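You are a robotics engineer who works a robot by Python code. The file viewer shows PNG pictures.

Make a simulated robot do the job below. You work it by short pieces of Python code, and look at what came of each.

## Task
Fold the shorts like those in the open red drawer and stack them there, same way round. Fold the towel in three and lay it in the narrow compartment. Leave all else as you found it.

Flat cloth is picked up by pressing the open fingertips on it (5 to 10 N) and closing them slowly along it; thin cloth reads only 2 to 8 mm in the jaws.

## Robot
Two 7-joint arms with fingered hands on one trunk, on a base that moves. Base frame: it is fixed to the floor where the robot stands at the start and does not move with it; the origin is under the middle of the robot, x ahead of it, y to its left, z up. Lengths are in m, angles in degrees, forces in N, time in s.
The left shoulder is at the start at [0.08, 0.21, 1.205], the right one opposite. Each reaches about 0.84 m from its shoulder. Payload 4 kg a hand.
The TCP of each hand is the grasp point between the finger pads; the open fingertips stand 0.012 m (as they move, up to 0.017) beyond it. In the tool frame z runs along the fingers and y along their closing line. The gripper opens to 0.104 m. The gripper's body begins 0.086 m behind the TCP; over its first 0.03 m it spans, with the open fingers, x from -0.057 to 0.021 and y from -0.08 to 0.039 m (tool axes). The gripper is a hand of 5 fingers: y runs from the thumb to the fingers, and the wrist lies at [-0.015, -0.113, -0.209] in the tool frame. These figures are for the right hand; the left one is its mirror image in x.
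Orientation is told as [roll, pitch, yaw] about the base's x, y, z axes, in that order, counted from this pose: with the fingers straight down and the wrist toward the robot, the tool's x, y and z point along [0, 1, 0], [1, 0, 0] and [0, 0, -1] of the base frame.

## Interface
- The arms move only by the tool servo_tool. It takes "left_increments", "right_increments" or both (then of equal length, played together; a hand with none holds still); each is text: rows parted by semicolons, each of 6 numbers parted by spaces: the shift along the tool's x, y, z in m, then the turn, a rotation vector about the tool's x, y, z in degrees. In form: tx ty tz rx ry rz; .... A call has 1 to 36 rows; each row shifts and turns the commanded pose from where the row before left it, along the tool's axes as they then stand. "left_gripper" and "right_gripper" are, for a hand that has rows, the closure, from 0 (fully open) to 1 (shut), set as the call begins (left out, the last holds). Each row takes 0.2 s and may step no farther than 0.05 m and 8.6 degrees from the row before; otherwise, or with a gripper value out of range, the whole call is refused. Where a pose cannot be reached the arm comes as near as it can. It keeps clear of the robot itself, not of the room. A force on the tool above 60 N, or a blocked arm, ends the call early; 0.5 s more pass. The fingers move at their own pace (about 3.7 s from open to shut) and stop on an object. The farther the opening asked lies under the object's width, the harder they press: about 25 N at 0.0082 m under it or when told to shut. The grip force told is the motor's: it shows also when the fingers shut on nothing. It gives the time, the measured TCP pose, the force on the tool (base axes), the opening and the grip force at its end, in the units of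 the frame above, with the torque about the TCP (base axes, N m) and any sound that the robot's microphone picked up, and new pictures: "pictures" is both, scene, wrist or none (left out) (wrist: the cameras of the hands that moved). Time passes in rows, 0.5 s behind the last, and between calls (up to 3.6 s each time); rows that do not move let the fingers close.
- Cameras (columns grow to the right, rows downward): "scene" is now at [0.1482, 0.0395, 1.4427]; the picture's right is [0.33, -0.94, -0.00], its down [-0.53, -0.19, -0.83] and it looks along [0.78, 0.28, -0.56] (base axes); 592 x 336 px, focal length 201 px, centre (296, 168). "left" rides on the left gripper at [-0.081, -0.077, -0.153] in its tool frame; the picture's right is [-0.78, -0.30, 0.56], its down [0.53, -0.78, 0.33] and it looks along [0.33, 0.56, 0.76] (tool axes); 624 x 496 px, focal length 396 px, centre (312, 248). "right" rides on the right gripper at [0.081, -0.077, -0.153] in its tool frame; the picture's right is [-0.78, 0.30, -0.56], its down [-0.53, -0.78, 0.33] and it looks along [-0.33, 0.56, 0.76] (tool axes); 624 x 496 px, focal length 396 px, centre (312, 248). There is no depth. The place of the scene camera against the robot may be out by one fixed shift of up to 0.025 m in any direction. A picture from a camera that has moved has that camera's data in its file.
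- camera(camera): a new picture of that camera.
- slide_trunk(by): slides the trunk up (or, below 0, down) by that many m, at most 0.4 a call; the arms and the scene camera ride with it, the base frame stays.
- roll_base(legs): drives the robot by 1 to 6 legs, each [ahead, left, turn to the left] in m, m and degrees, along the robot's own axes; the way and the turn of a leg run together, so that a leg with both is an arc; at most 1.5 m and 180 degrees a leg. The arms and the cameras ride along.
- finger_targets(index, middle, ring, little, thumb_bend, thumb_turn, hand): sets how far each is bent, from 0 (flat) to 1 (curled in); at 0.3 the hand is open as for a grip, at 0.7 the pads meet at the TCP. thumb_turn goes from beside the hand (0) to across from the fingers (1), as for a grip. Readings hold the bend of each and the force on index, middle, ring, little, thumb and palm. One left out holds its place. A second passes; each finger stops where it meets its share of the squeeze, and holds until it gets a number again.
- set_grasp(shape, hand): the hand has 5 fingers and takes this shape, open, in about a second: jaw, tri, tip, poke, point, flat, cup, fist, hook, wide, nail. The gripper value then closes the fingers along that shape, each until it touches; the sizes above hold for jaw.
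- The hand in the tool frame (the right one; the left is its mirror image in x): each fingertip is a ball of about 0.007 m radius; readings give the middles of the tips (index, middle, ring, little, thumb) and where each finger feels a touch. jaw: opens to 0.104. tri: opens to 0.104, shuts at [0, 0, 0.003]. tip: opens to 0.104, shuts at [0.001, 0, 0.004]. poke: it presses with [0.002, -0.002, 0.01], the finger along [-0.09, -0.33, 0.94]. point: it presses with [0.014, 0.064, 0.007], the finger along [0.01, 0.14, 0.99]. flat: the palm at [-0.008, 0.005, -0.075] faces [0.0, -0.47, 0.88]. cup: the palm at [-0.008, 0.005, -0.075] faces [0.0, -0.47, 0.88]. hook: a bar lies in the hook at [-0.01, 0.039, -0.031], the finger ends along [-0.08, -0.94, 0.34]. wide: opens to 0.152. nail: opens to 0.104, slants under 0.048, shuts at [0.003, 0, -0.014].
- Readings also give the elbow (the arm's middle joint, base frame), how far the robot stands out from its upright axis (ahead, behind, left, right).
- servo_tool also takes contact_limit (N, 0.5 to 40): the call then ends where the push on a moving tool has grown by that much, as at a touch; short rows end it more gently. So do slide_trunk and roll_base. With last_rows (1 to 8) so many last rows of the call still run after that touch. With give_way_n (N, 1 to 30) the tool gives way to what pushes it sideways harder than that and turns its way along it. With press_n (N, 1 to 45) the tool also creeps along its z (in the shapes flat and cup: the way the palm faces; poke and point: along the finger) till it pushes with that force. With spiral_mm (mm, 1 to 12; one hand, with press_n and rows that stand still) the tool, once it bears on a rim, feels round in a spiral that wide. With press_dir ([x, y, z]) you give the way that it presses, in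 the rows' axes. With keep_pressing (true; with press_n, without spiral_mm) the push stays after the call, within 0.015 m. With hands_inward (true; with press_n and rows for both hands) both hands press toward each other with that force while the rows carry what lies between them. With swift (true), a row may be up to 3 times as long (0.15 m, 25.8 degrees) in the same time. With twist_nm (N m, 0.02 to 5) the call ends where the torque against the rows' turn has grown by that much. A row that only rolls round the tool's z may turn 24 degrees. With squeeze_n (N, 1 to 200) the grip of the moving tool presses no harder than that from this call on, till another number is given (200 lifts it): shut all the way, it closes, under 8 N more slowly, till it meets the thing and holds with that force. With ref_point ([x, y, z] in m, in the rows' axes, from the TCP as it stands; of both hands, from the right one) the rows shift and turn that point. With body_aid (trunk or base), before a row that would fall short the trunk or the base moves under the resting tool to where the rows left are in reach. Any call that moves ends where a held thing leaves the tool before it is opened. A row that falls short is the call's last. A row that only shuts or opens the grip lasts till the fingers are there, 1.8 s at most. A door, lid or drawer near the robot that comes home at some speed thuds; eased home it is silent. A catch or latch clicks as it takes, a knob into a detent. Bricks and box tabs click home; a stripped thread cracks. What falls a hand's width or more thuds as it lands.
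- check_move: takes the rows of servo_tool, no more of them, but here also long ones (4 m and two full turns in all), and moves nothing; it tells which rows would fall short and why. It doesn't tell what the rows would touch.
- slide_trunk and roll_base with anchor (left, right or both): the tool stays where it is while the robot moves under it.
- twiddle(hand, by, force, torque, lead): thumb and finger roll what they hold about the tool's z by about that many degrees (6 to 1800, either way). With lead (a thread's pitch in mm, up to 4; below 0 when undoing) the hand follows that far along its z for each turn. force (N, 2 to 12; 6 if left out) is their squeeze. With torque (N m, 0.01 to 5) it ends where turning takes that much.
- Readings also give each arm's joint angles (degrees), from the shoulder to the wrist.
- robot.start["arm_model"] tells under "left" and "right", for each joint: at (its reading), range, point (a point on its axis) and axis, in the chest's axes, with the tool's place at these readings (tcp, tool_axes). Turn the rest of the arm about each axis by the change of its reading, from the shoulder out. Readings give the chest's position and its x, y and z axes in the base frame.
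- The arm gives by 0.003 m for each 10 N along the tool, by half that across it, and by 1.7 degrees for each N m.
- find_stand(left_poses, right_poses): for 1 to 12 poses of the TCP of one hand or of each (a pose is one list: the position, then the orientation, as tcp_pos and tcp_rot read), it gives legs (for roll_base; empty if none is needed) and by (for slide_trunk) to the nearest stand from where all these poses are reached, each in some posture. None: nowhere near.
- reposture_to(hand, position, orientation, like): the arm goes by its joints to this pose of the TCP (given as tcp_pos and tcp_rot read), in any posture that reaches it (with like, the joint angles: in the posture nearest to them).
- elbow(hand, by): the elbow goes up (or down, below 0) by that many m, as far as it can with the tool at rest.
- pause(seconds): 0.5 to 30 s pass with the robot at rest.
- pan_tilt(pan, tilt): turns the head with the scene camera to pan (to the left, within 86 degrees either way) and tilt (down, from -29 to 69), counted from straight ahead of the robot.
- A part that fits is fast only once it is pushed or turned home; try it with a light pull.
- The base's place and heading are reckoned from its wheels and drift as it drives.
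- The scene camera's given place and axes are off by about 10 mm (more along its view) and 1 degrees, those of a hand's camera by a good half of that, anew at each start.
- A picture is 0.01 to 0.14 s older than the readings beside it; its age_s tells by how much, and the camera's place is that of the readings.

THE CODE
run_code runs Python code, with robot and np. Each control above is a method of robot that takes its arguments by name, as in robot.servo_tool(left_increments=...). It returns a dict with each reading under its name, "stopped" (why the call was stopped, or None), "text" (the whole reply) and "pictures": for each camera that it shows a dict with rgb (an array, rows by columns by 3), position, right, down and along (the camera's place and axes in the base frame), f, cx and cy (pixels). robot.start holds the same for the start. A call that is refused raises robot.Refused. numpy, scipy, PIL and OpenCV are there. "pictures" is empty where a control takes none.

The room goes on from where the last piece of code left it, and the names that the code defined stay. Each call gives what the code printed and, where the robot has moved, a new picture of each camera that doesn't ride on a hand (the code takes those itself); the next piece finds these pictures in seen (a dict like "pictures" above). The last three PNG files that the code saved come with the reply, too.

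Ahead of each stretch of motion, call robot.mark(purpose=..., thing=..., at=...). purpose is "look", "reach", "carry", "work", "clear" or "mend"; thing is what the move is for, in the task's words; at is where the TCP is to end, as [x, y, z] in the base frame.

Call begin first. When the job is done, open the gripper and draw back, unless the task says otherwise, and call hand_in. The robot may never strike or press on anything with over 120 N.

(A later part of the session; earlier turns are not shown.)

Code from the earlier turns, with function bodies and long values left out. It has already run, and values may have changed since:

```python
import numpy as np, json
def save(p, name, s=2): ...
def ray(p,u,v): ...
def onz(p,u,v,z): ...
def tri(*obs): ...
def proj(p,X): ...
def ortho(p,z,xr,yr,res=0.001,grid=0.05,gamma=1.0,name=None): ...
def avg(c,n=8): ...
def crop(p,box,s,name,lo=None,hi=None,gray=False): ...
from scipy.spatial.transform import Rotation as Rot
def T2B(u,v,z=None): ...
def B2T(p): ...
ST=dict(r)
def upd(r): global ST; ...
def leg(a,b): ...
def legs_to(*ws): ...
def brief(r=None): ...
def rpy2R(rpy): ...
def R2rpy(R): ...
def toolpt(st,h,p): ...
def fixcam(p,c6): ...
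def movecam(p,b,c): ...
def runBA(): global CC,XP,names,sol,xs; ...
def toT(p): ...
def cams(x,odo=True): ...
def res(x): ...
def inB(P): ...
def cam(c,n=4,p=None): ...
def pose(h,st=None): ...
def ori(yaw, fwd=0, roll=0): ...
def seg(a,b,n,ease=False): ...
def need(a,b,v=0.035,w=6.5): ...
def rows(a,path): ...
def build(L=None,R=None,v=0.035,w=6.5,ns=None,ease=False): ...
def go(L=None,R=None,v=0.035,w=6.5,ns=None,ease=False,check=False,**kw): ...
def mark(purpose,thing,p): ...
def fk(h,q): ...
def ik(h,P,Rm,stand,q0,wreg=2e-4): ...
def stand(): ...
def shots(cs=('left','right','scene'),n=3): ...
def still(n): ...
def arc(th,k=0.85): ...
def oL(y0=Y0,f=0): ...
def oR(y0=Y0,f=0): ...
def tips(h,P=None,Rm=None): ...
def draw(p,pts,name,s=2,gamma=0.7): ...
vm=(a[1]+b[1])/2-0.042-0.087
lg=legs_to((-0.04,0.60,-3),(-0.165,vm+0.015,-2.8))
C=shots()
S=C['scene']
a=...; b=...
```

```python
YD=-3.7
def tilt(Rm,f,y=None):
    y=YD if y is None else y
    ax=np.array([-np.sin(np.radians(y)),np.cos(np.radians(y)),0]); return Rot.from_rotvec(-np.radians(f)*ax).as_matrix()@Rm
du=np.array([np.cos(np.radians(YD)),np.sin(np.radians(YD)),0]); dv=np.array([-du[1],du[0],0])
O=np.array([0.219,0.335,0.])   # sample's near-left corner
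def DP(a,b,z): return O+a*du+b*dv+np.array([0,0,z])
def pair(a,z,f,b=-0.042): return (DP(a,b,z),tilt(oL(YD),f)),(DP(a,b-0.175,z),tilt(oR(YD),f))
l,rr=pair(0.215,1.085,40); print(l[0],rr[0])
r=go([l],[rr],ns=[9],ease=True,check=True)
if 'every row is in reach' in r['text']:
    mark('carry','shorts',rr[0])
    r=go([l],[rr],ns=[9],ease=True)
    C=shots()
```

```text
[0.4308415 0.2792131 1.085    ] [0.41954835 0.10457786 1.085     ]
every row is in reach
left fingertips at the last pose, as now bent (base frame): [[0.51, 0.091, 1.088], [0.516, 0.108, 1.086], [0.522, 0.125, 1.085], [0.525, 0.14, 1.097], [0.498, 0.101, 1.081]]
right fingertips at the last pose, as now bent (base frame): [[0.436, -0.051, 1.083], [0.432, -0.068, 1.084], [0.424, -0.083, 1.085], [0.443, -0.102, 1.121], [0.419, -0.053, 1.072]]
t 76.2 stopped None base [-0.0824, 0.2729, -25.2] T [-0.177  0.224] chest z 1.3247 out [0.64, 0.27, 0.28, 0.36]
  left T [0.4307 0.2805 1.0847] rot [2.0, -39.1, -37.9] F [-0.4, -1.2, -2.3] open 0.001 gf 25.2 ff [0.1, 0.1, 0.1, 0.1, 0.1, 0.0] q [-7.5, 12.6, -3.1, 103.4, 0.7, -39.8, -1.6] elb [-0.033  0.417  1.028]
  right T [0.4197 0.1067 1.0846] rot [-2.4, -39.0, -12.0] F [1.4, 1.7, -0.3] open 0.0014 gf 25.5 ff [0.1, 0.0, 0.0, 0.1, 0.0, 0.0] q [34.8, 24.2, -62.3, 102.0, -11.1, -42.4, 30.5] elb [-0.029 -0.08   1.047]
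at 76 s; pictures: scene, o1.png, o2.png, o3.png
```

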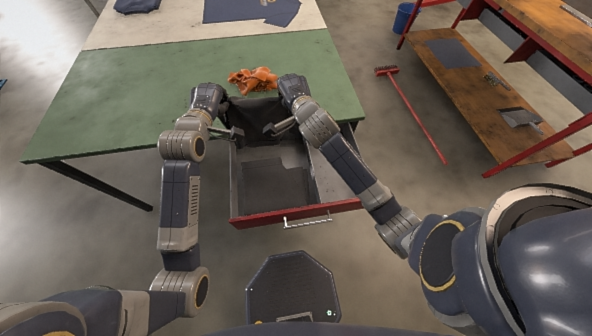

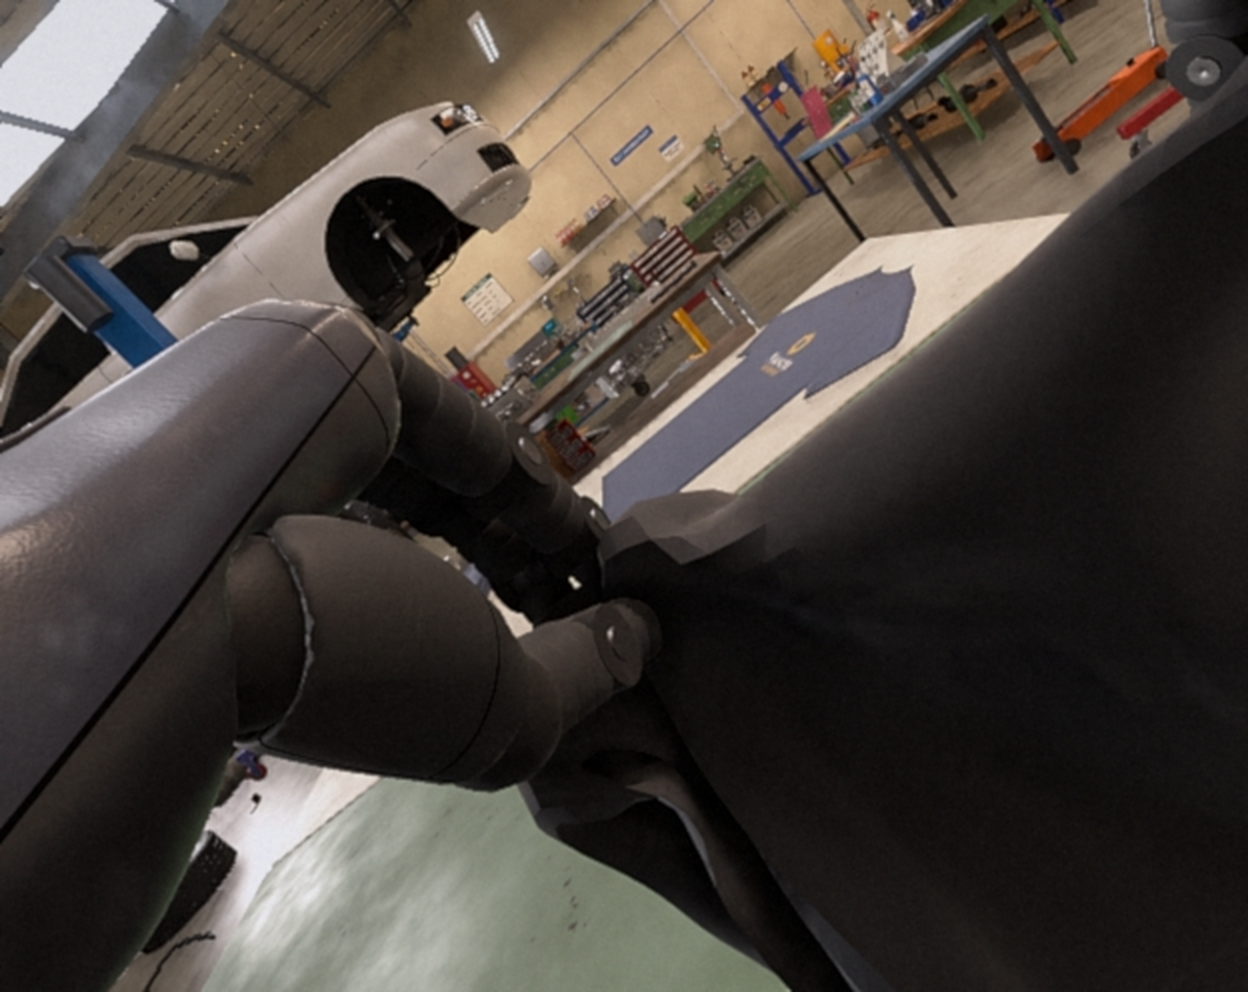

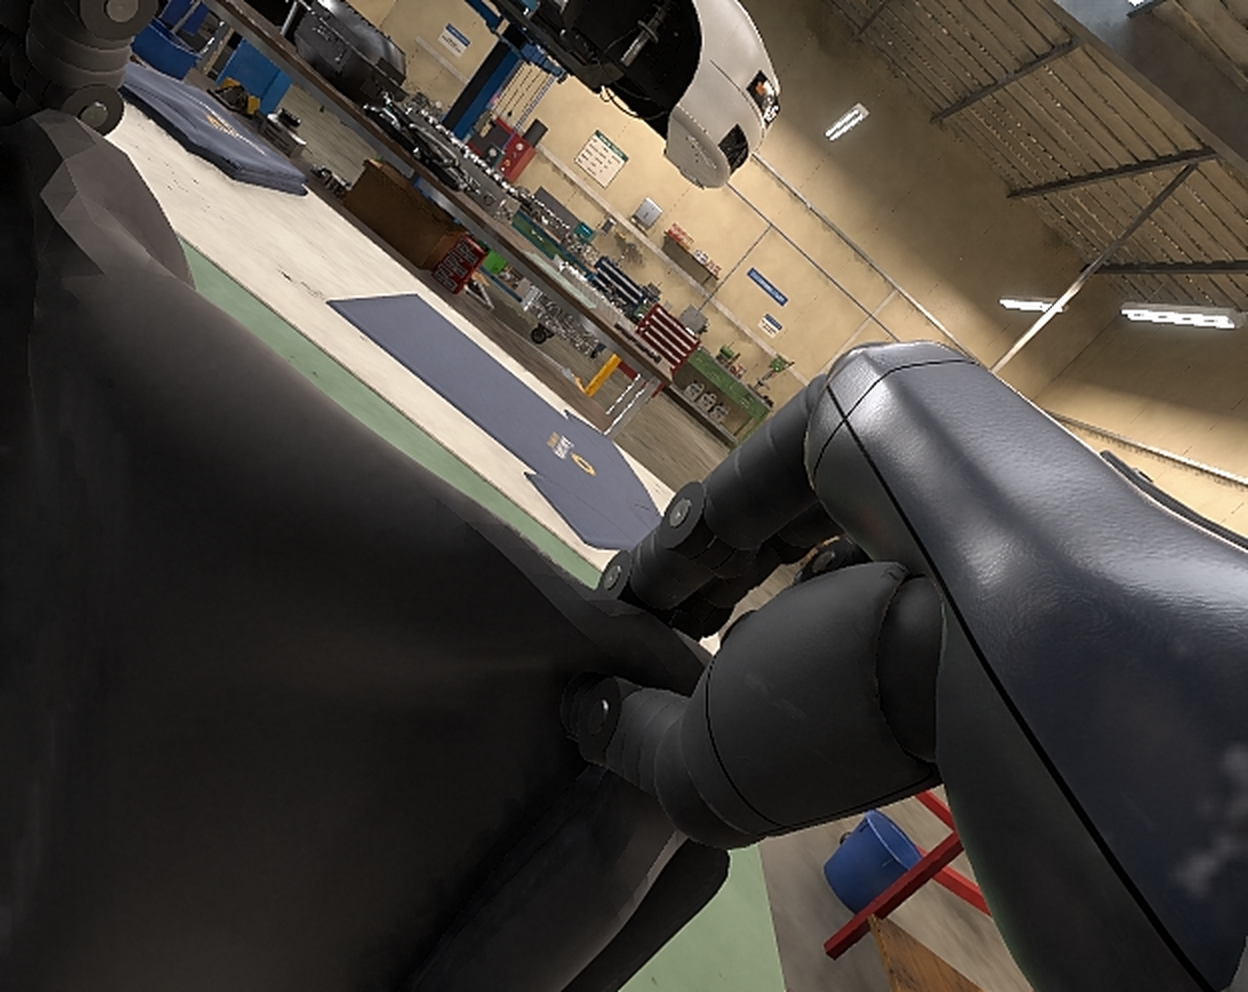

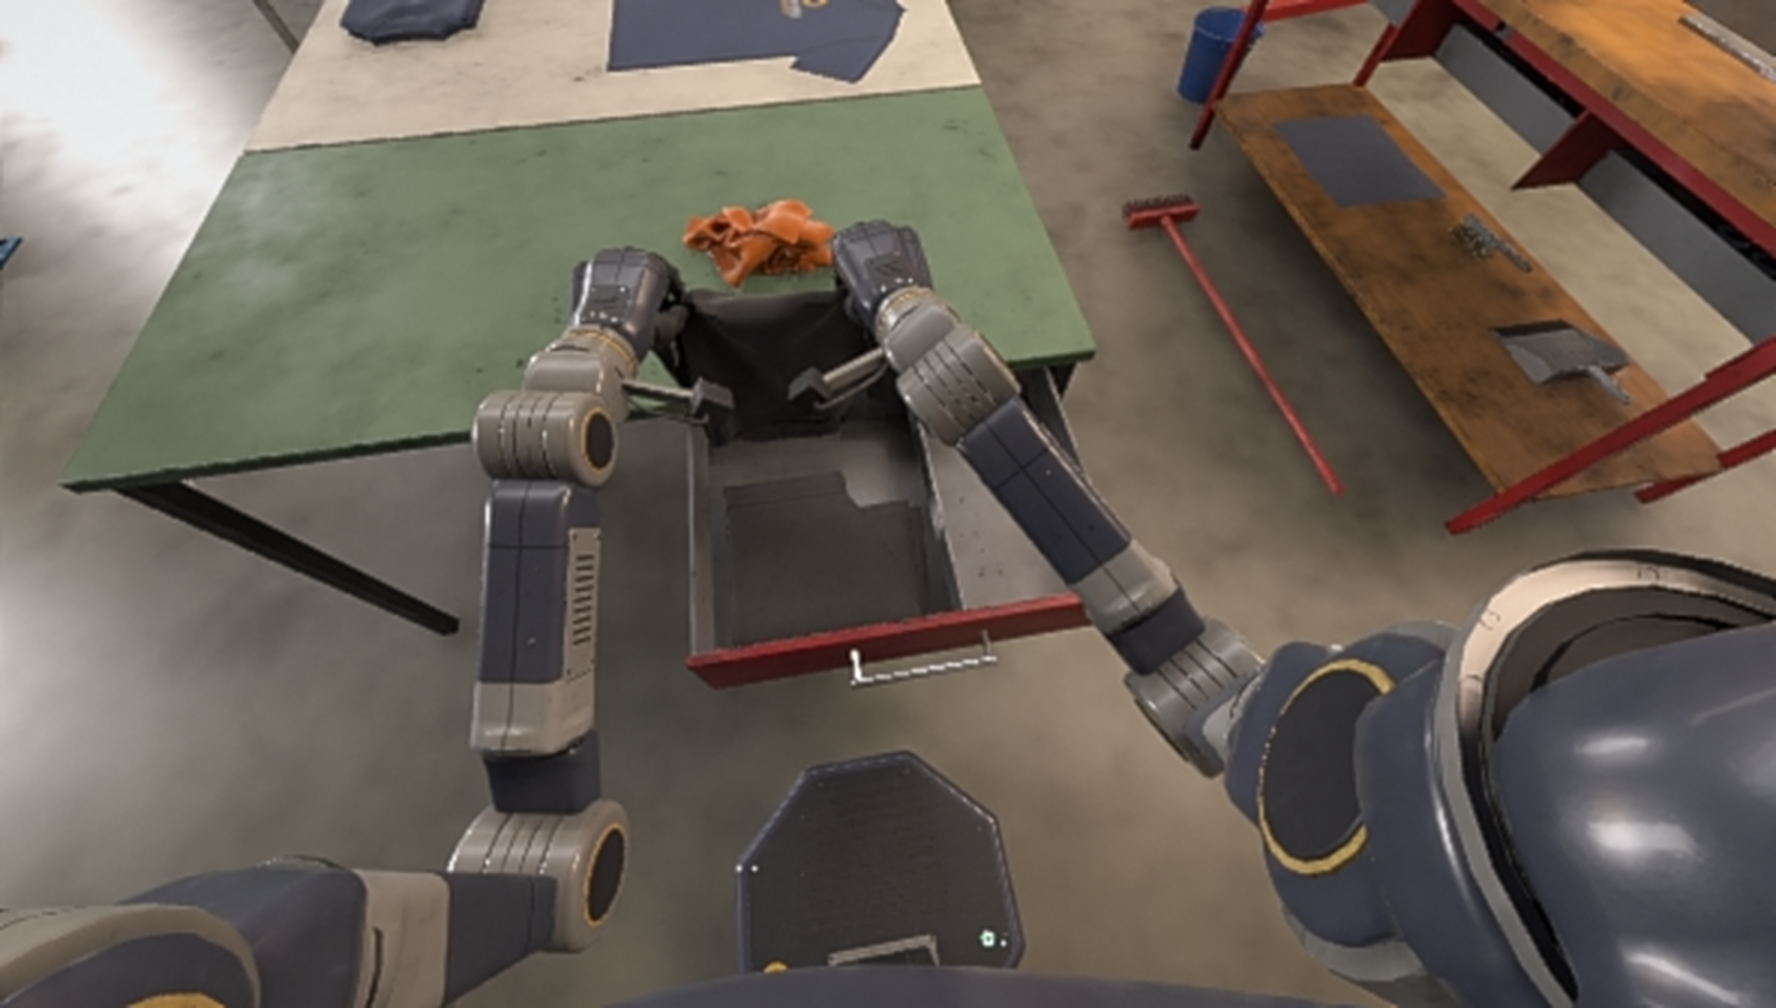

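```python
print([onz(C['scene'],780/3,437/3,z).round(3) for z in (0.92,0.9,0.86)])
mark('carry','shorts',(0.42,0.107,0.92))
r=upd(robot.slide_trunk(by=-0.165)); brief()
C=shots()
crop(C['scene'],(180,70,380,230),6,'o3.png',5,130)
```

```text
[array([0.375, 0.208, 0.92 ]), array([0.389, 0.208, 0.9  ]), array([0.418, 0.21 , 0.86 ])]
t 79.0 stopped None base [-0.0824, 0.2729, -25.2] T [-0.177  0.224] chest z 1.1597 out [0.64, 0.27, 0.28, 0.36]
  left T [0.4309 0.2798 0.9206] rot [1.9, -39.0, -37.8] F [0.2, -1.9, -1.3] open 0.001 gf 25.1 ff [0.0, 0.0, 0.0, 0.0, 0.0, 0.0] q [-7.3, 12.8, -3.4, 103.3, 0.6, -40.0, -1.4] elb [-0.032  0.416  0.863]
  right T [0.4192 0.106  0.9207] rot [-2.4, -38.9, -12.0] F [2.2, 1.4, -0.3] open 0.0014 gf 25.2 ff [0.1, 0.0, 0.0, 0.0, 0.0, 0.0] q [34.9, 24.4, -62.4, 102.1, -10.9, -42.7, 30.5] elb [-0.028 -0.081  0.883]
at 79 s; pictures: scene, o1.png, o2.png, o3.png
```

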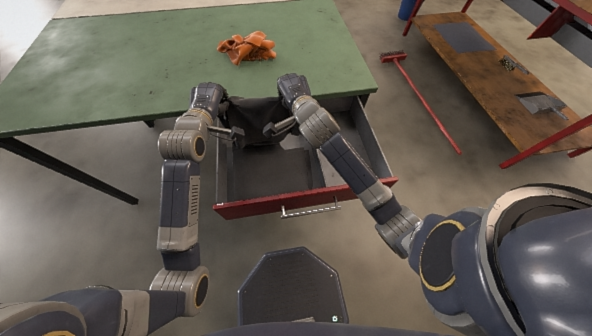

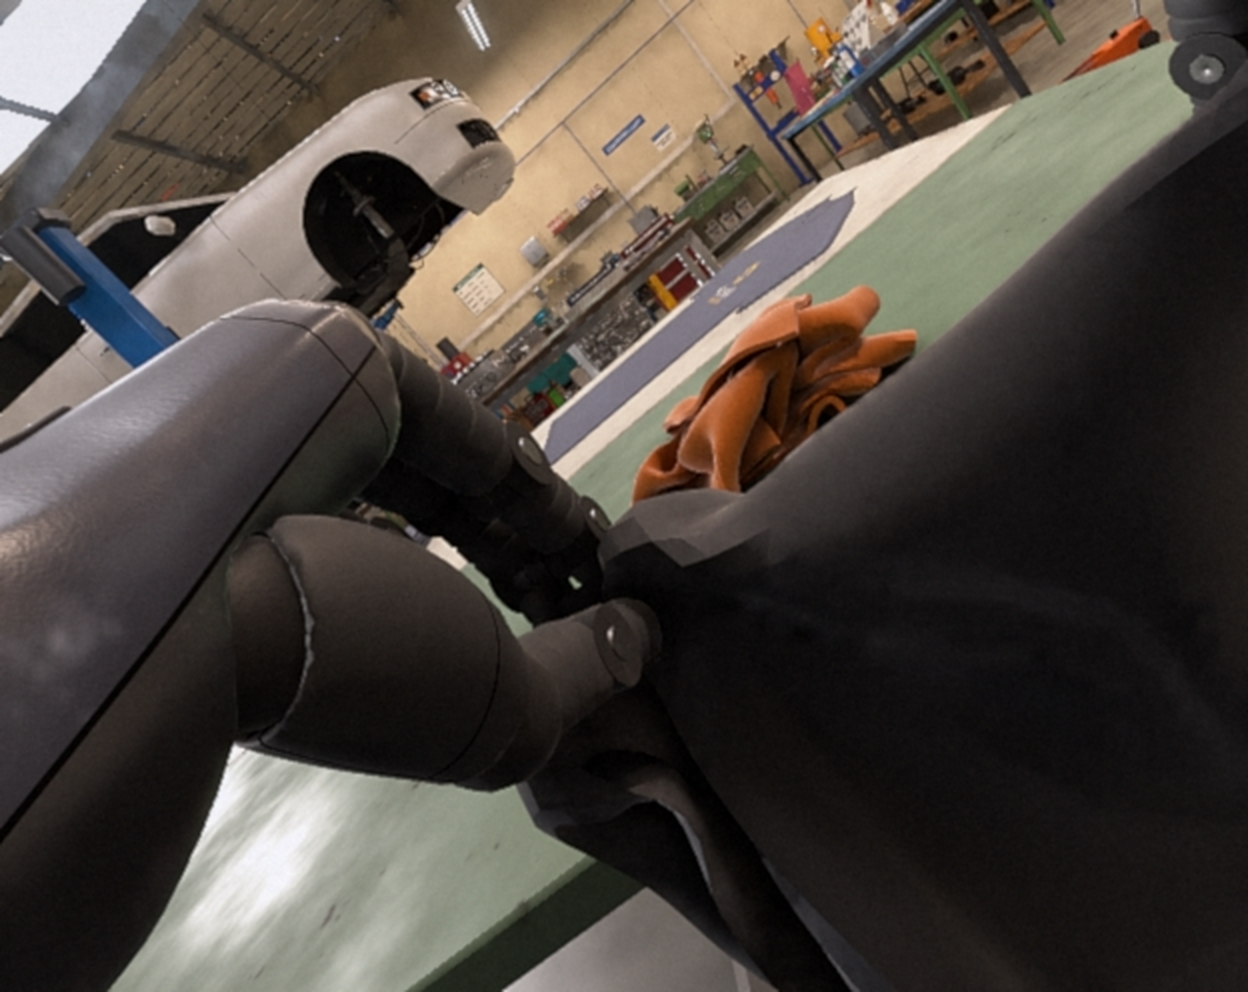

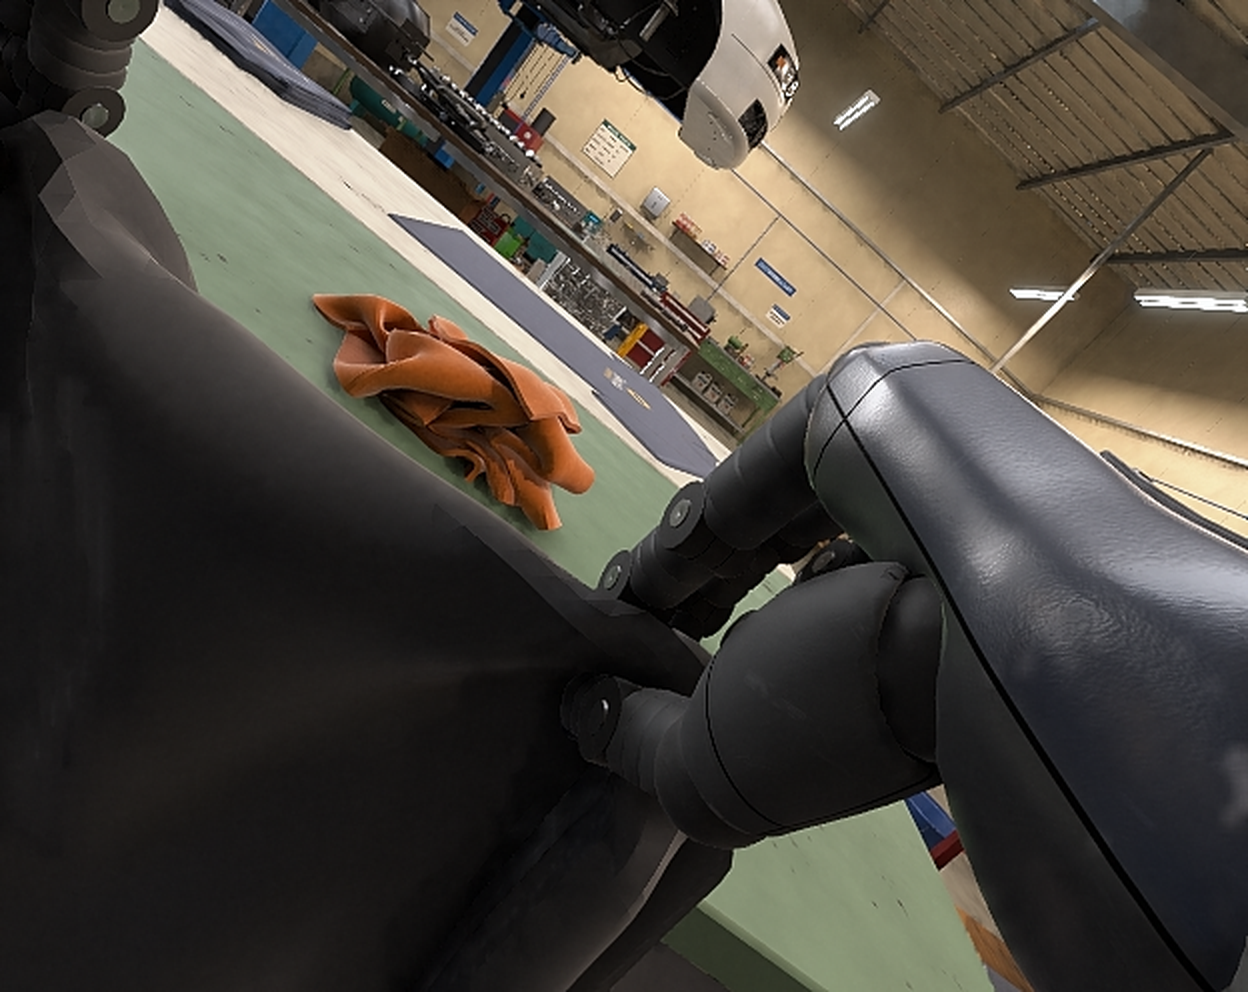

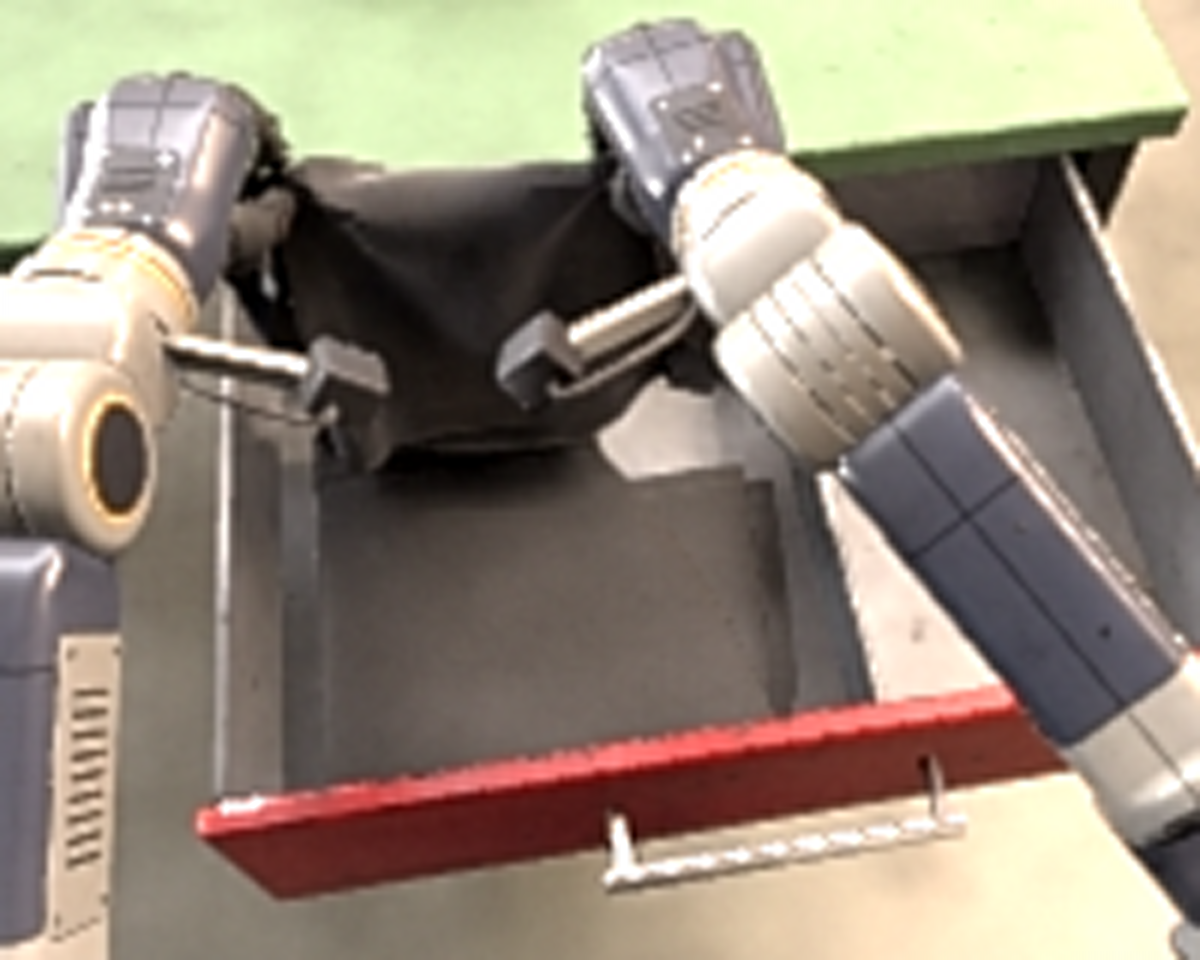

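```python
W=[pair(0.285,0.915,52),pair(0.262,0.868,52),pair(0.225,0.838,50),pair(0.17,0.82,45),pair(0.125,0.797,37)]
ns=[4,3,3,3,3]
r=go([w[0] for w in W],[w[1] for w in W],ns=ns,check=True)
if 'every row is in reach' in r['text']:
    mark('carry','shorts',W[-1][1][0])
    r=go([w[0] for w in W],[w[1] for w in W],ns=ns)
    C=shots()
    crop(C['scene'],(180,70,380,230),6,'o3.png',5,130)
```

```text
every row is in reach
left fingertips at the last pose, as now bent (base frame): [[0.431, 0.13, 0.799], [0.435, 0.146, 0.796], [0.441, 0.163, 0.796], [0.445, 0.178, 0.808], [0.419, 0.14, 0.792]]
right fingertips at the last pose, as now bent (base frame): [[0.356, -0.015, 0.794], [0.352, -0.031, 0.796], [0.343, -0.046, 0.796], [0.364, -0.066, 0.831], [0.339, -0.016, 0.786]]
t 83.5 stopped None base [-0.0824, 0.2729, -25.2] T [-0.177  0.224] chest z 1.159 out [0.55, 0.27, 0.28, 0.3]
  left T [0.3411 0.2863 0.7956] rot [1.8, -36.7, -37.9] F [0.4, -2.2, -0.8] open 0.001 gf 25.2 ff [0.0, 0.0, 0.0, 0.0, 0.0, 0.0] q [-7.6, -10.7, -5.4, 102.2, -6.6, -17.8, 4.4] elb [-0.152  0.441  0.868]
  right T [0.3305 0.1114 0.7952] rot [-1.2, -36.7, -13.1] F [2.3, 1.2, -0.3] open 0.0017 gf 24.9 ff [0.0, 0.1, 0.1, 0.2, 0.0, 0.0] q [24.6, -11.7, -36.9, 100.8, -8.1, -17.6, 0.1] elb [-0.18   0.031  0.869]
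at 84 s; pictures: scene, o1.png, o2.png, o3.png
```

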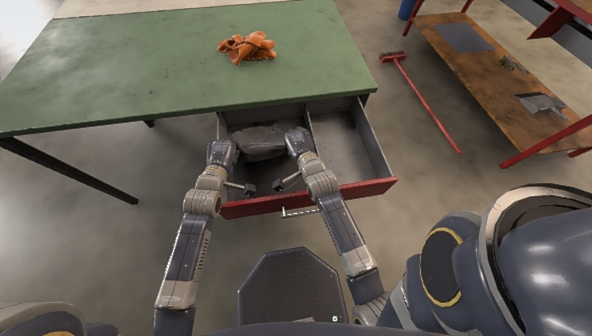

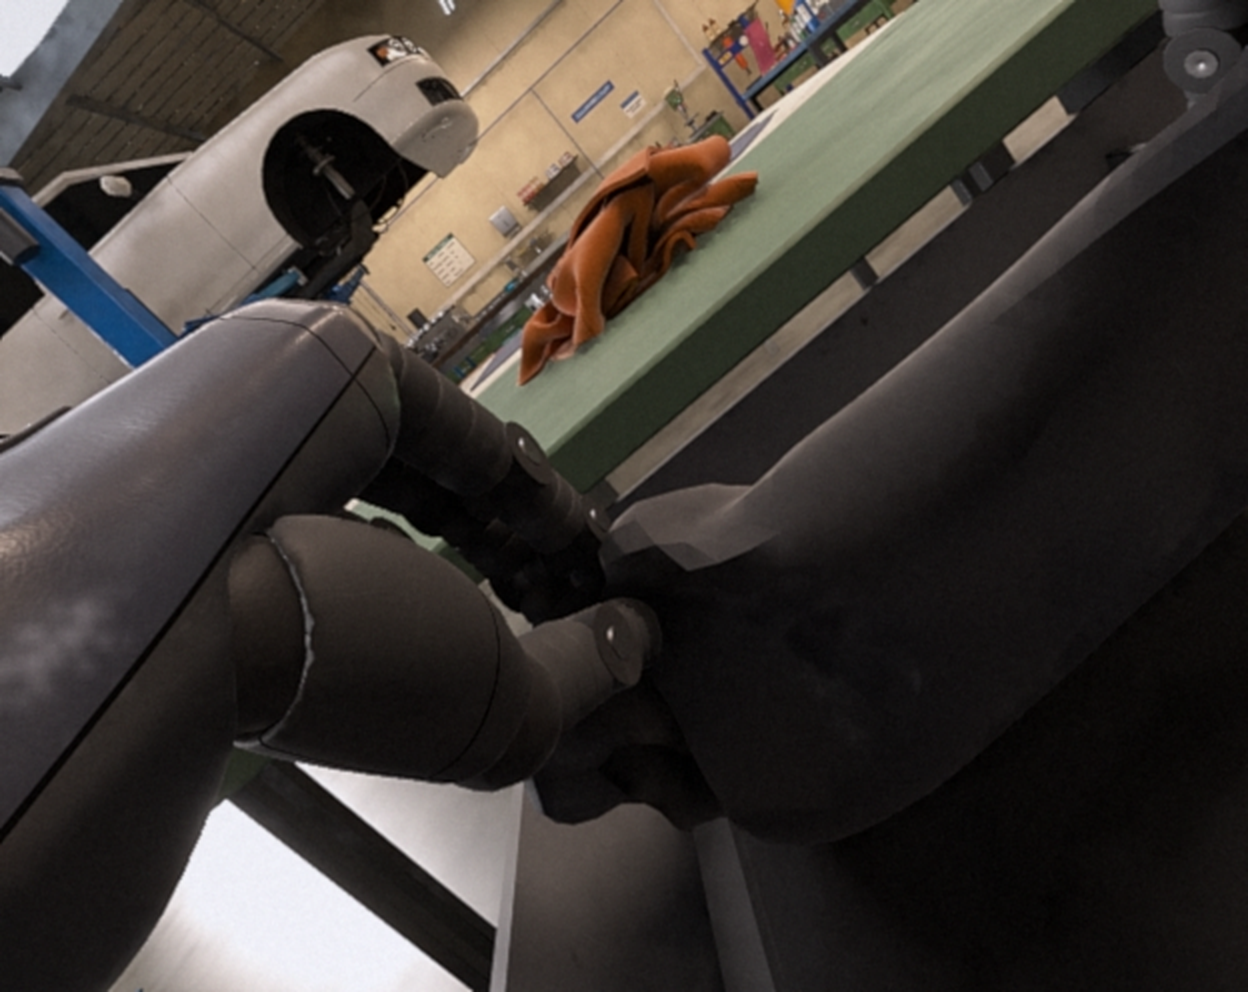

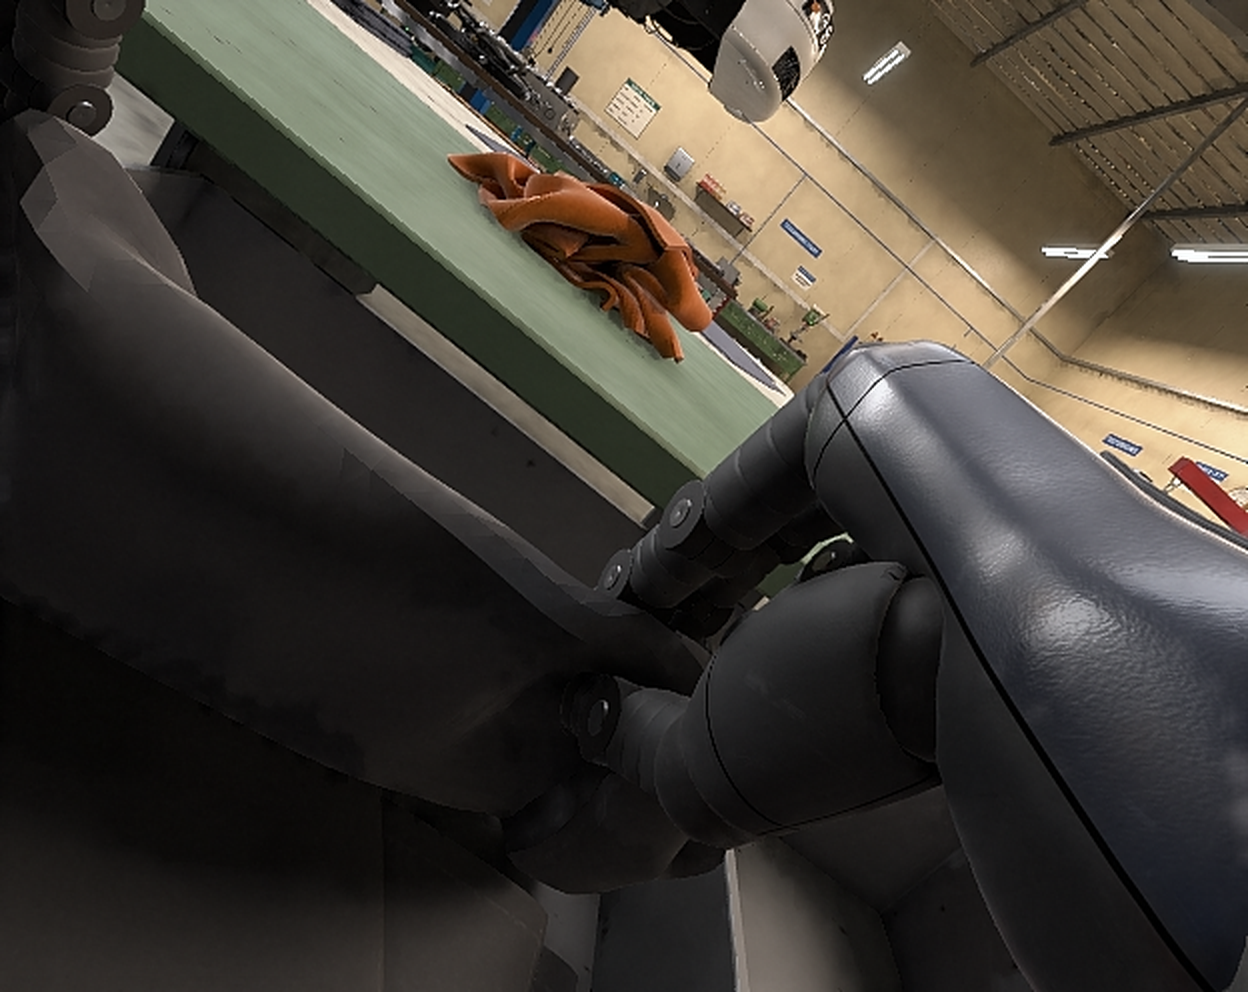

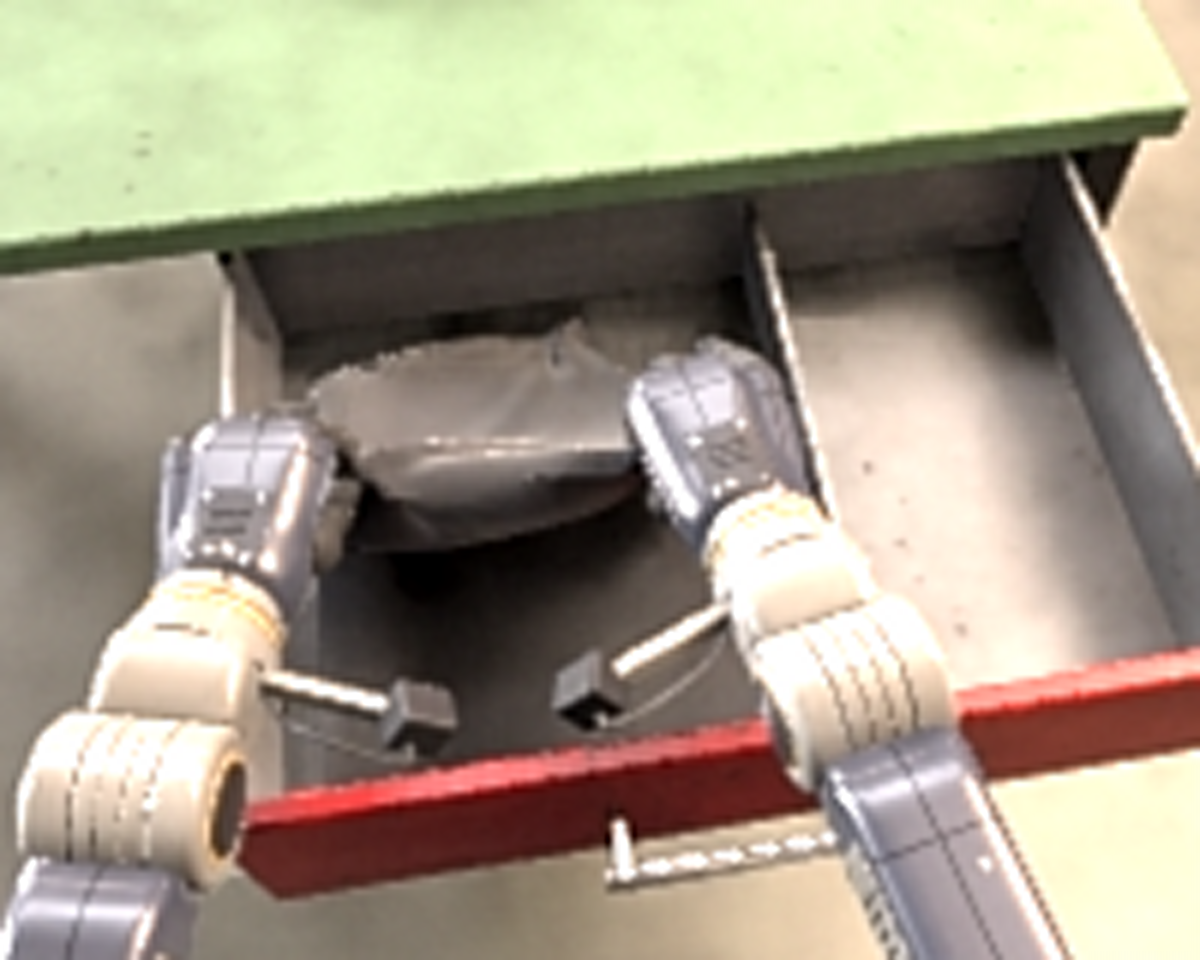

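```python
W=[pair(0.075,0.768,24),pair(0.045,0.74,13),pair(0.035,0.715,7)]
ns=[3,3,3]
r=go([w[0] for w in W],[w[1] for w in W],ns=ns,check=True)
if 'every row is in reach' in r['text']:
    mark('carry','shorts',W[-1][1][0])
    r=go([w[0] for w in W],[w[1] for w in W],ns=ns,contact_limit=8)
    C=shots()
    crop(C['scene'],(180,70,380,230),6,'o3.png',5,130)
```

```text
every row is in reach
left fingertips at the last pose, as now bent (base frame): [[0.349, 0.167, 0.712], [0.353, 0.183, 0.711], [0.358, 0.2, 0.712], [0.368, 0.213, 0.724], [0.336, 0.177, 0.714]]
right fingertips at the last pose, as now bent (base frame): [[0.272, 0.023, 0.711], [0.269, 0.007, 0.711], [0.26, -0.009, 0.712], [0.293, -0.034, 0.728], [0.253, 0.023, 0.711]]
t 89.1 stopped None base [-0.0824, 0.2729, -25.2] T [-0.177  0.224] chest z 1.1595 out [0.47, 0.27, 0.29, 0.3]
  left T [0.2518 0.2907 0.7156] rot [-4.6, -6.8, -35.5] F [-1.2, -2.6, 0.4] open 0.001 gf 24.9 ff [0.0, 0.0, 0.0, 0.0, 0.0, 0.0] q [-11.9, -12.2, -2.6, 105.6, 0.3, -49.4, 5.3] elb [-0.158  0.448  0.871]
  right T [0.2397 0.1154 0.7154] rot [4.5, -6.8, -15.2] F [3.4, 1.5, -0.3] open 0.0014 gf 25.4 ff [0.0, 0.0, 0.0, 0.0, 0.0, 0.1] q [23.1, -14.0, -35.2, 104.6, -3.9, -49.1, 0.5] elb [-0.191  0.035  0.873]
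at 89 s; pictures: scene, o1.png, o2.png, o3.png
```

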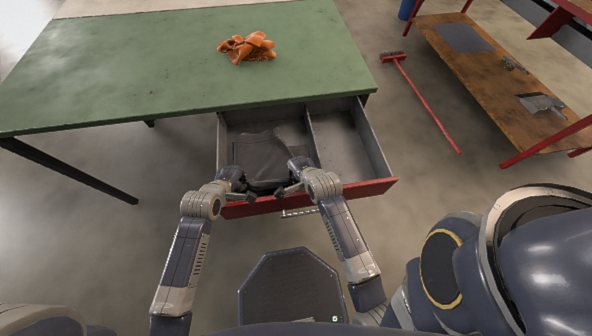

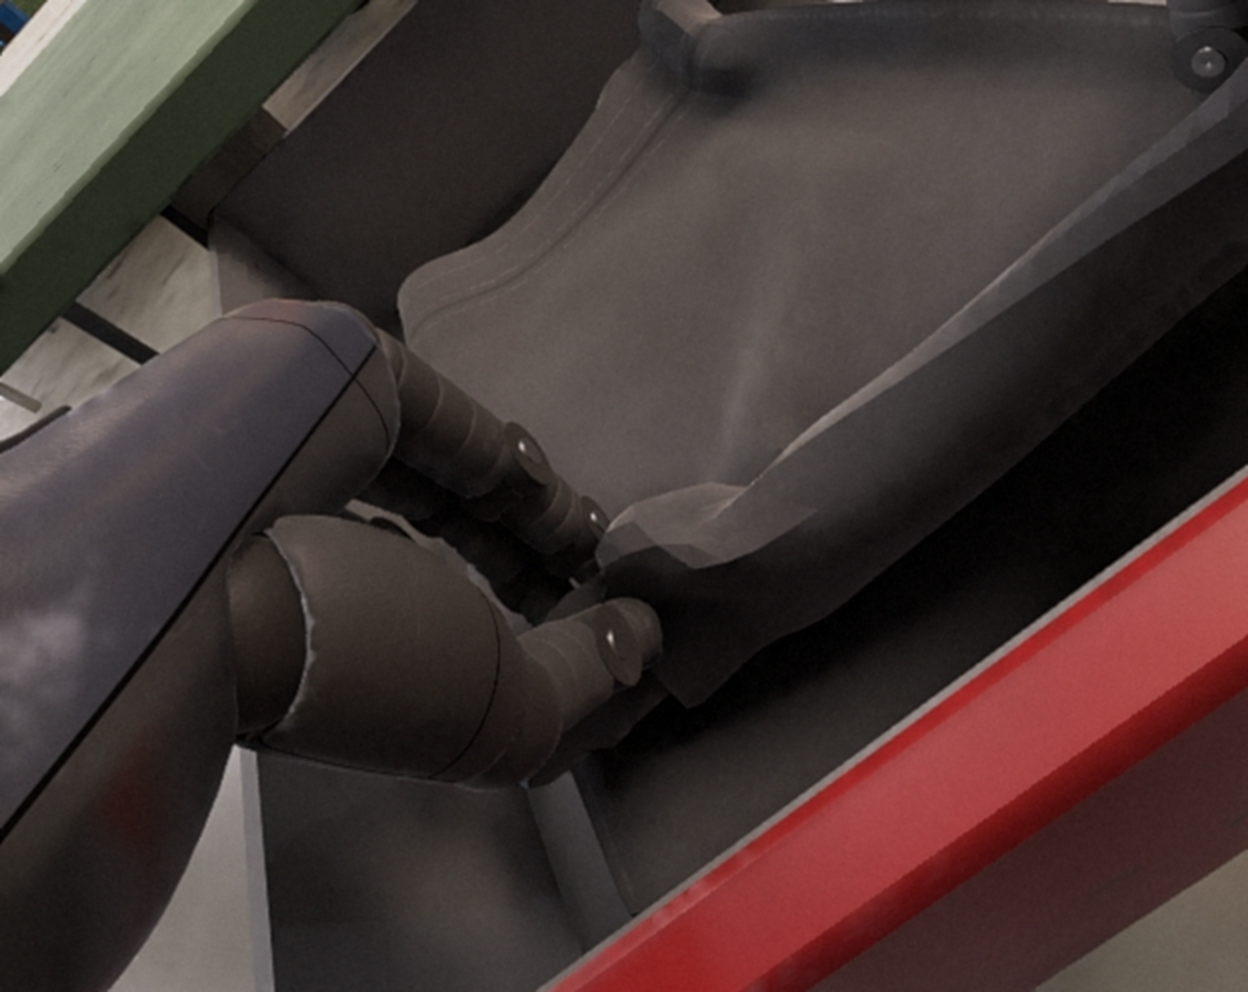

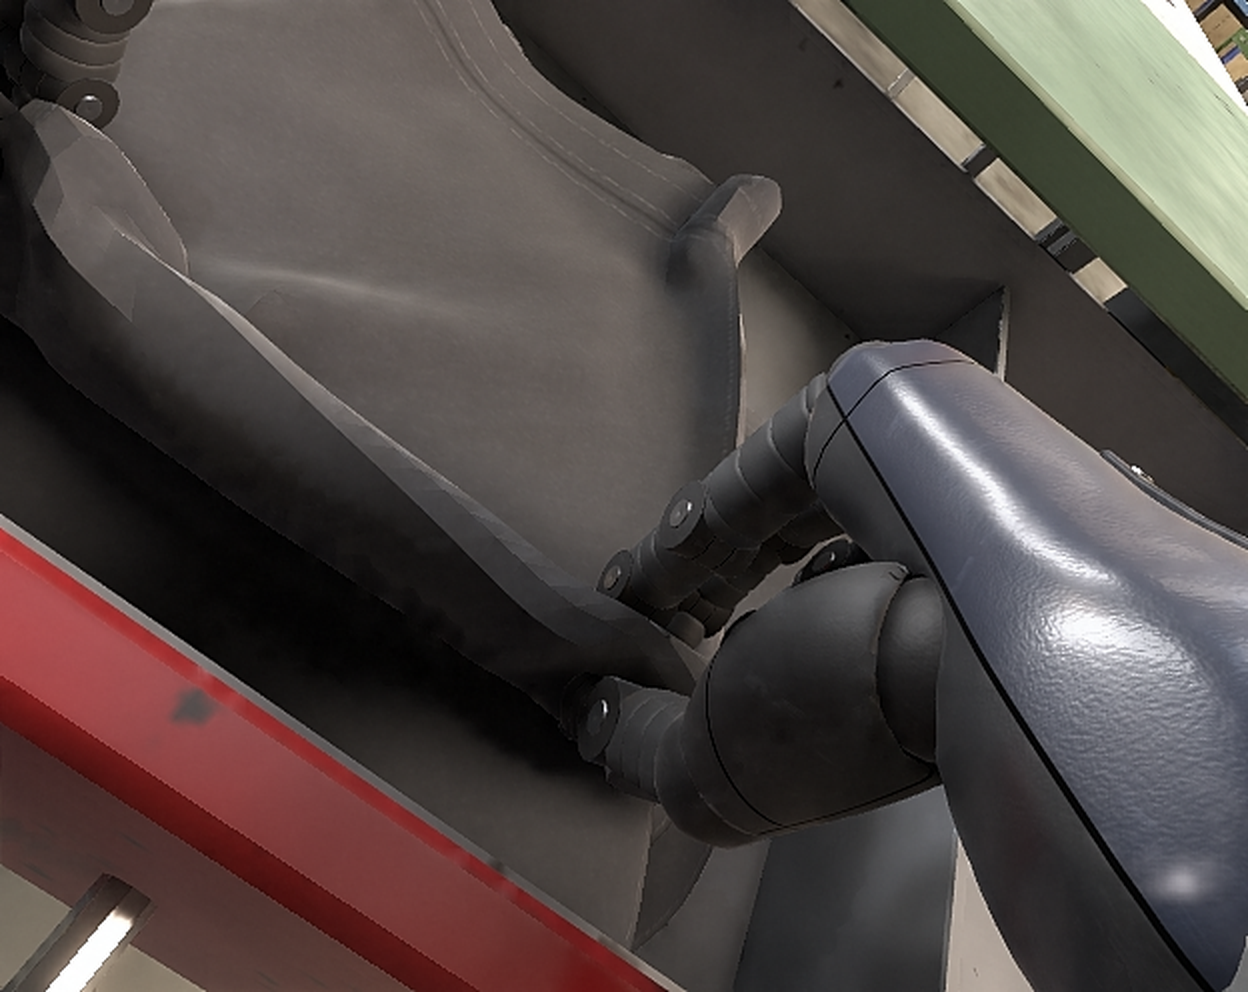

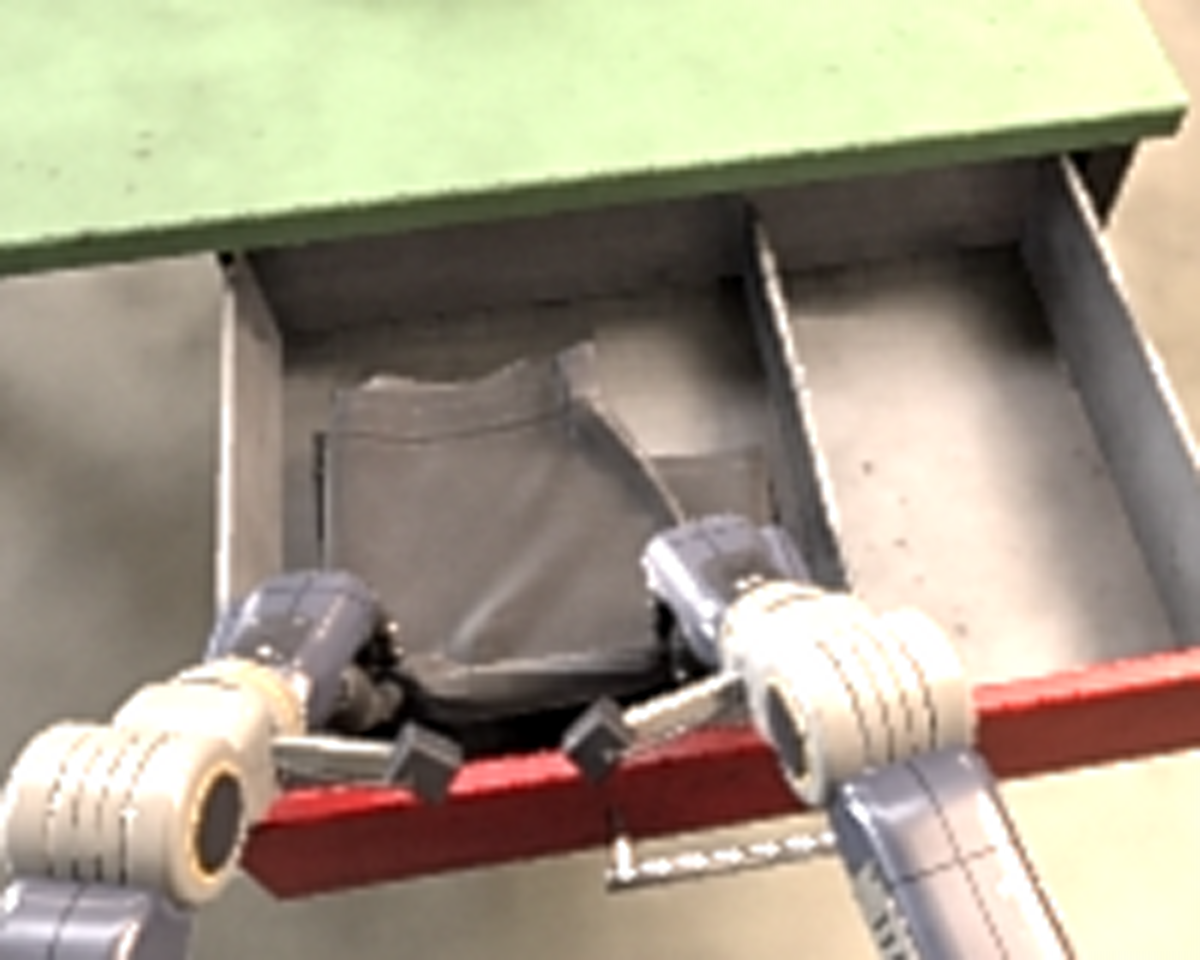

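```python
def D(p): p=np.asarray(p)-O; return np.array([p@du,p@dv,p[2]]).round(3)
x=tri((C['left'],693/2,90/2),(C['right'],675/2,235/2)); print('band seam right',D(x[0]),x[1],' sample: a=0.225 b=-0.19')
x=tri((C['left'],414/2,345/2),(C['scene'],180+330/6,70+436/6)); print('band seam left',D(x[0]),x[1])
for c,uv in (('left',(545,985)),('left',(1240,468)),('right',(3,517)),('right',(665,988))): print('rim inner',c,D(onz(C[c],uv[0]/2,uv[1]/2,0.752)))
print('sample fold right corner',D(onz(C['right'],632/2,948/2,0.666)),'sample left edge',D(onz(C['left'],628/2,910/2,0.668)),D(onz(C['left'],580/2,790/2,0.668)))
print('handle',D(onz(C['right'],120/2,890/2,0.71)))
ortho(C['scene'],0.685,(0.15,0.62),(-0.05,0.42),res=0.0005,grid=0.05,gamma=0.55,name='o1.png');
```

```text
band seam right [ 0.222 -0.166  0.697] [0.0003, 0.0003]  sample: a=0.225 b=-0.19
band seam left [ 0.241 -0.013  0.688] [0.0002, 0.0002]
rim inner left [-0.034 -0.024  0.752]
rim inner left [-0.033 -0.136  0.752]
rim inner right [-0.033 -0.124  0.752]
rim inner right [-0.033 -0.233  0.752]
sample fold right corner [-0.002 -0.273  0.666] sample left edge [-0.001  0.003  0.668] [0.033 0.003 0.668]
handle [-0.053 -0.164  0.71 ]
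at 89 s; pictures: o1.png
```

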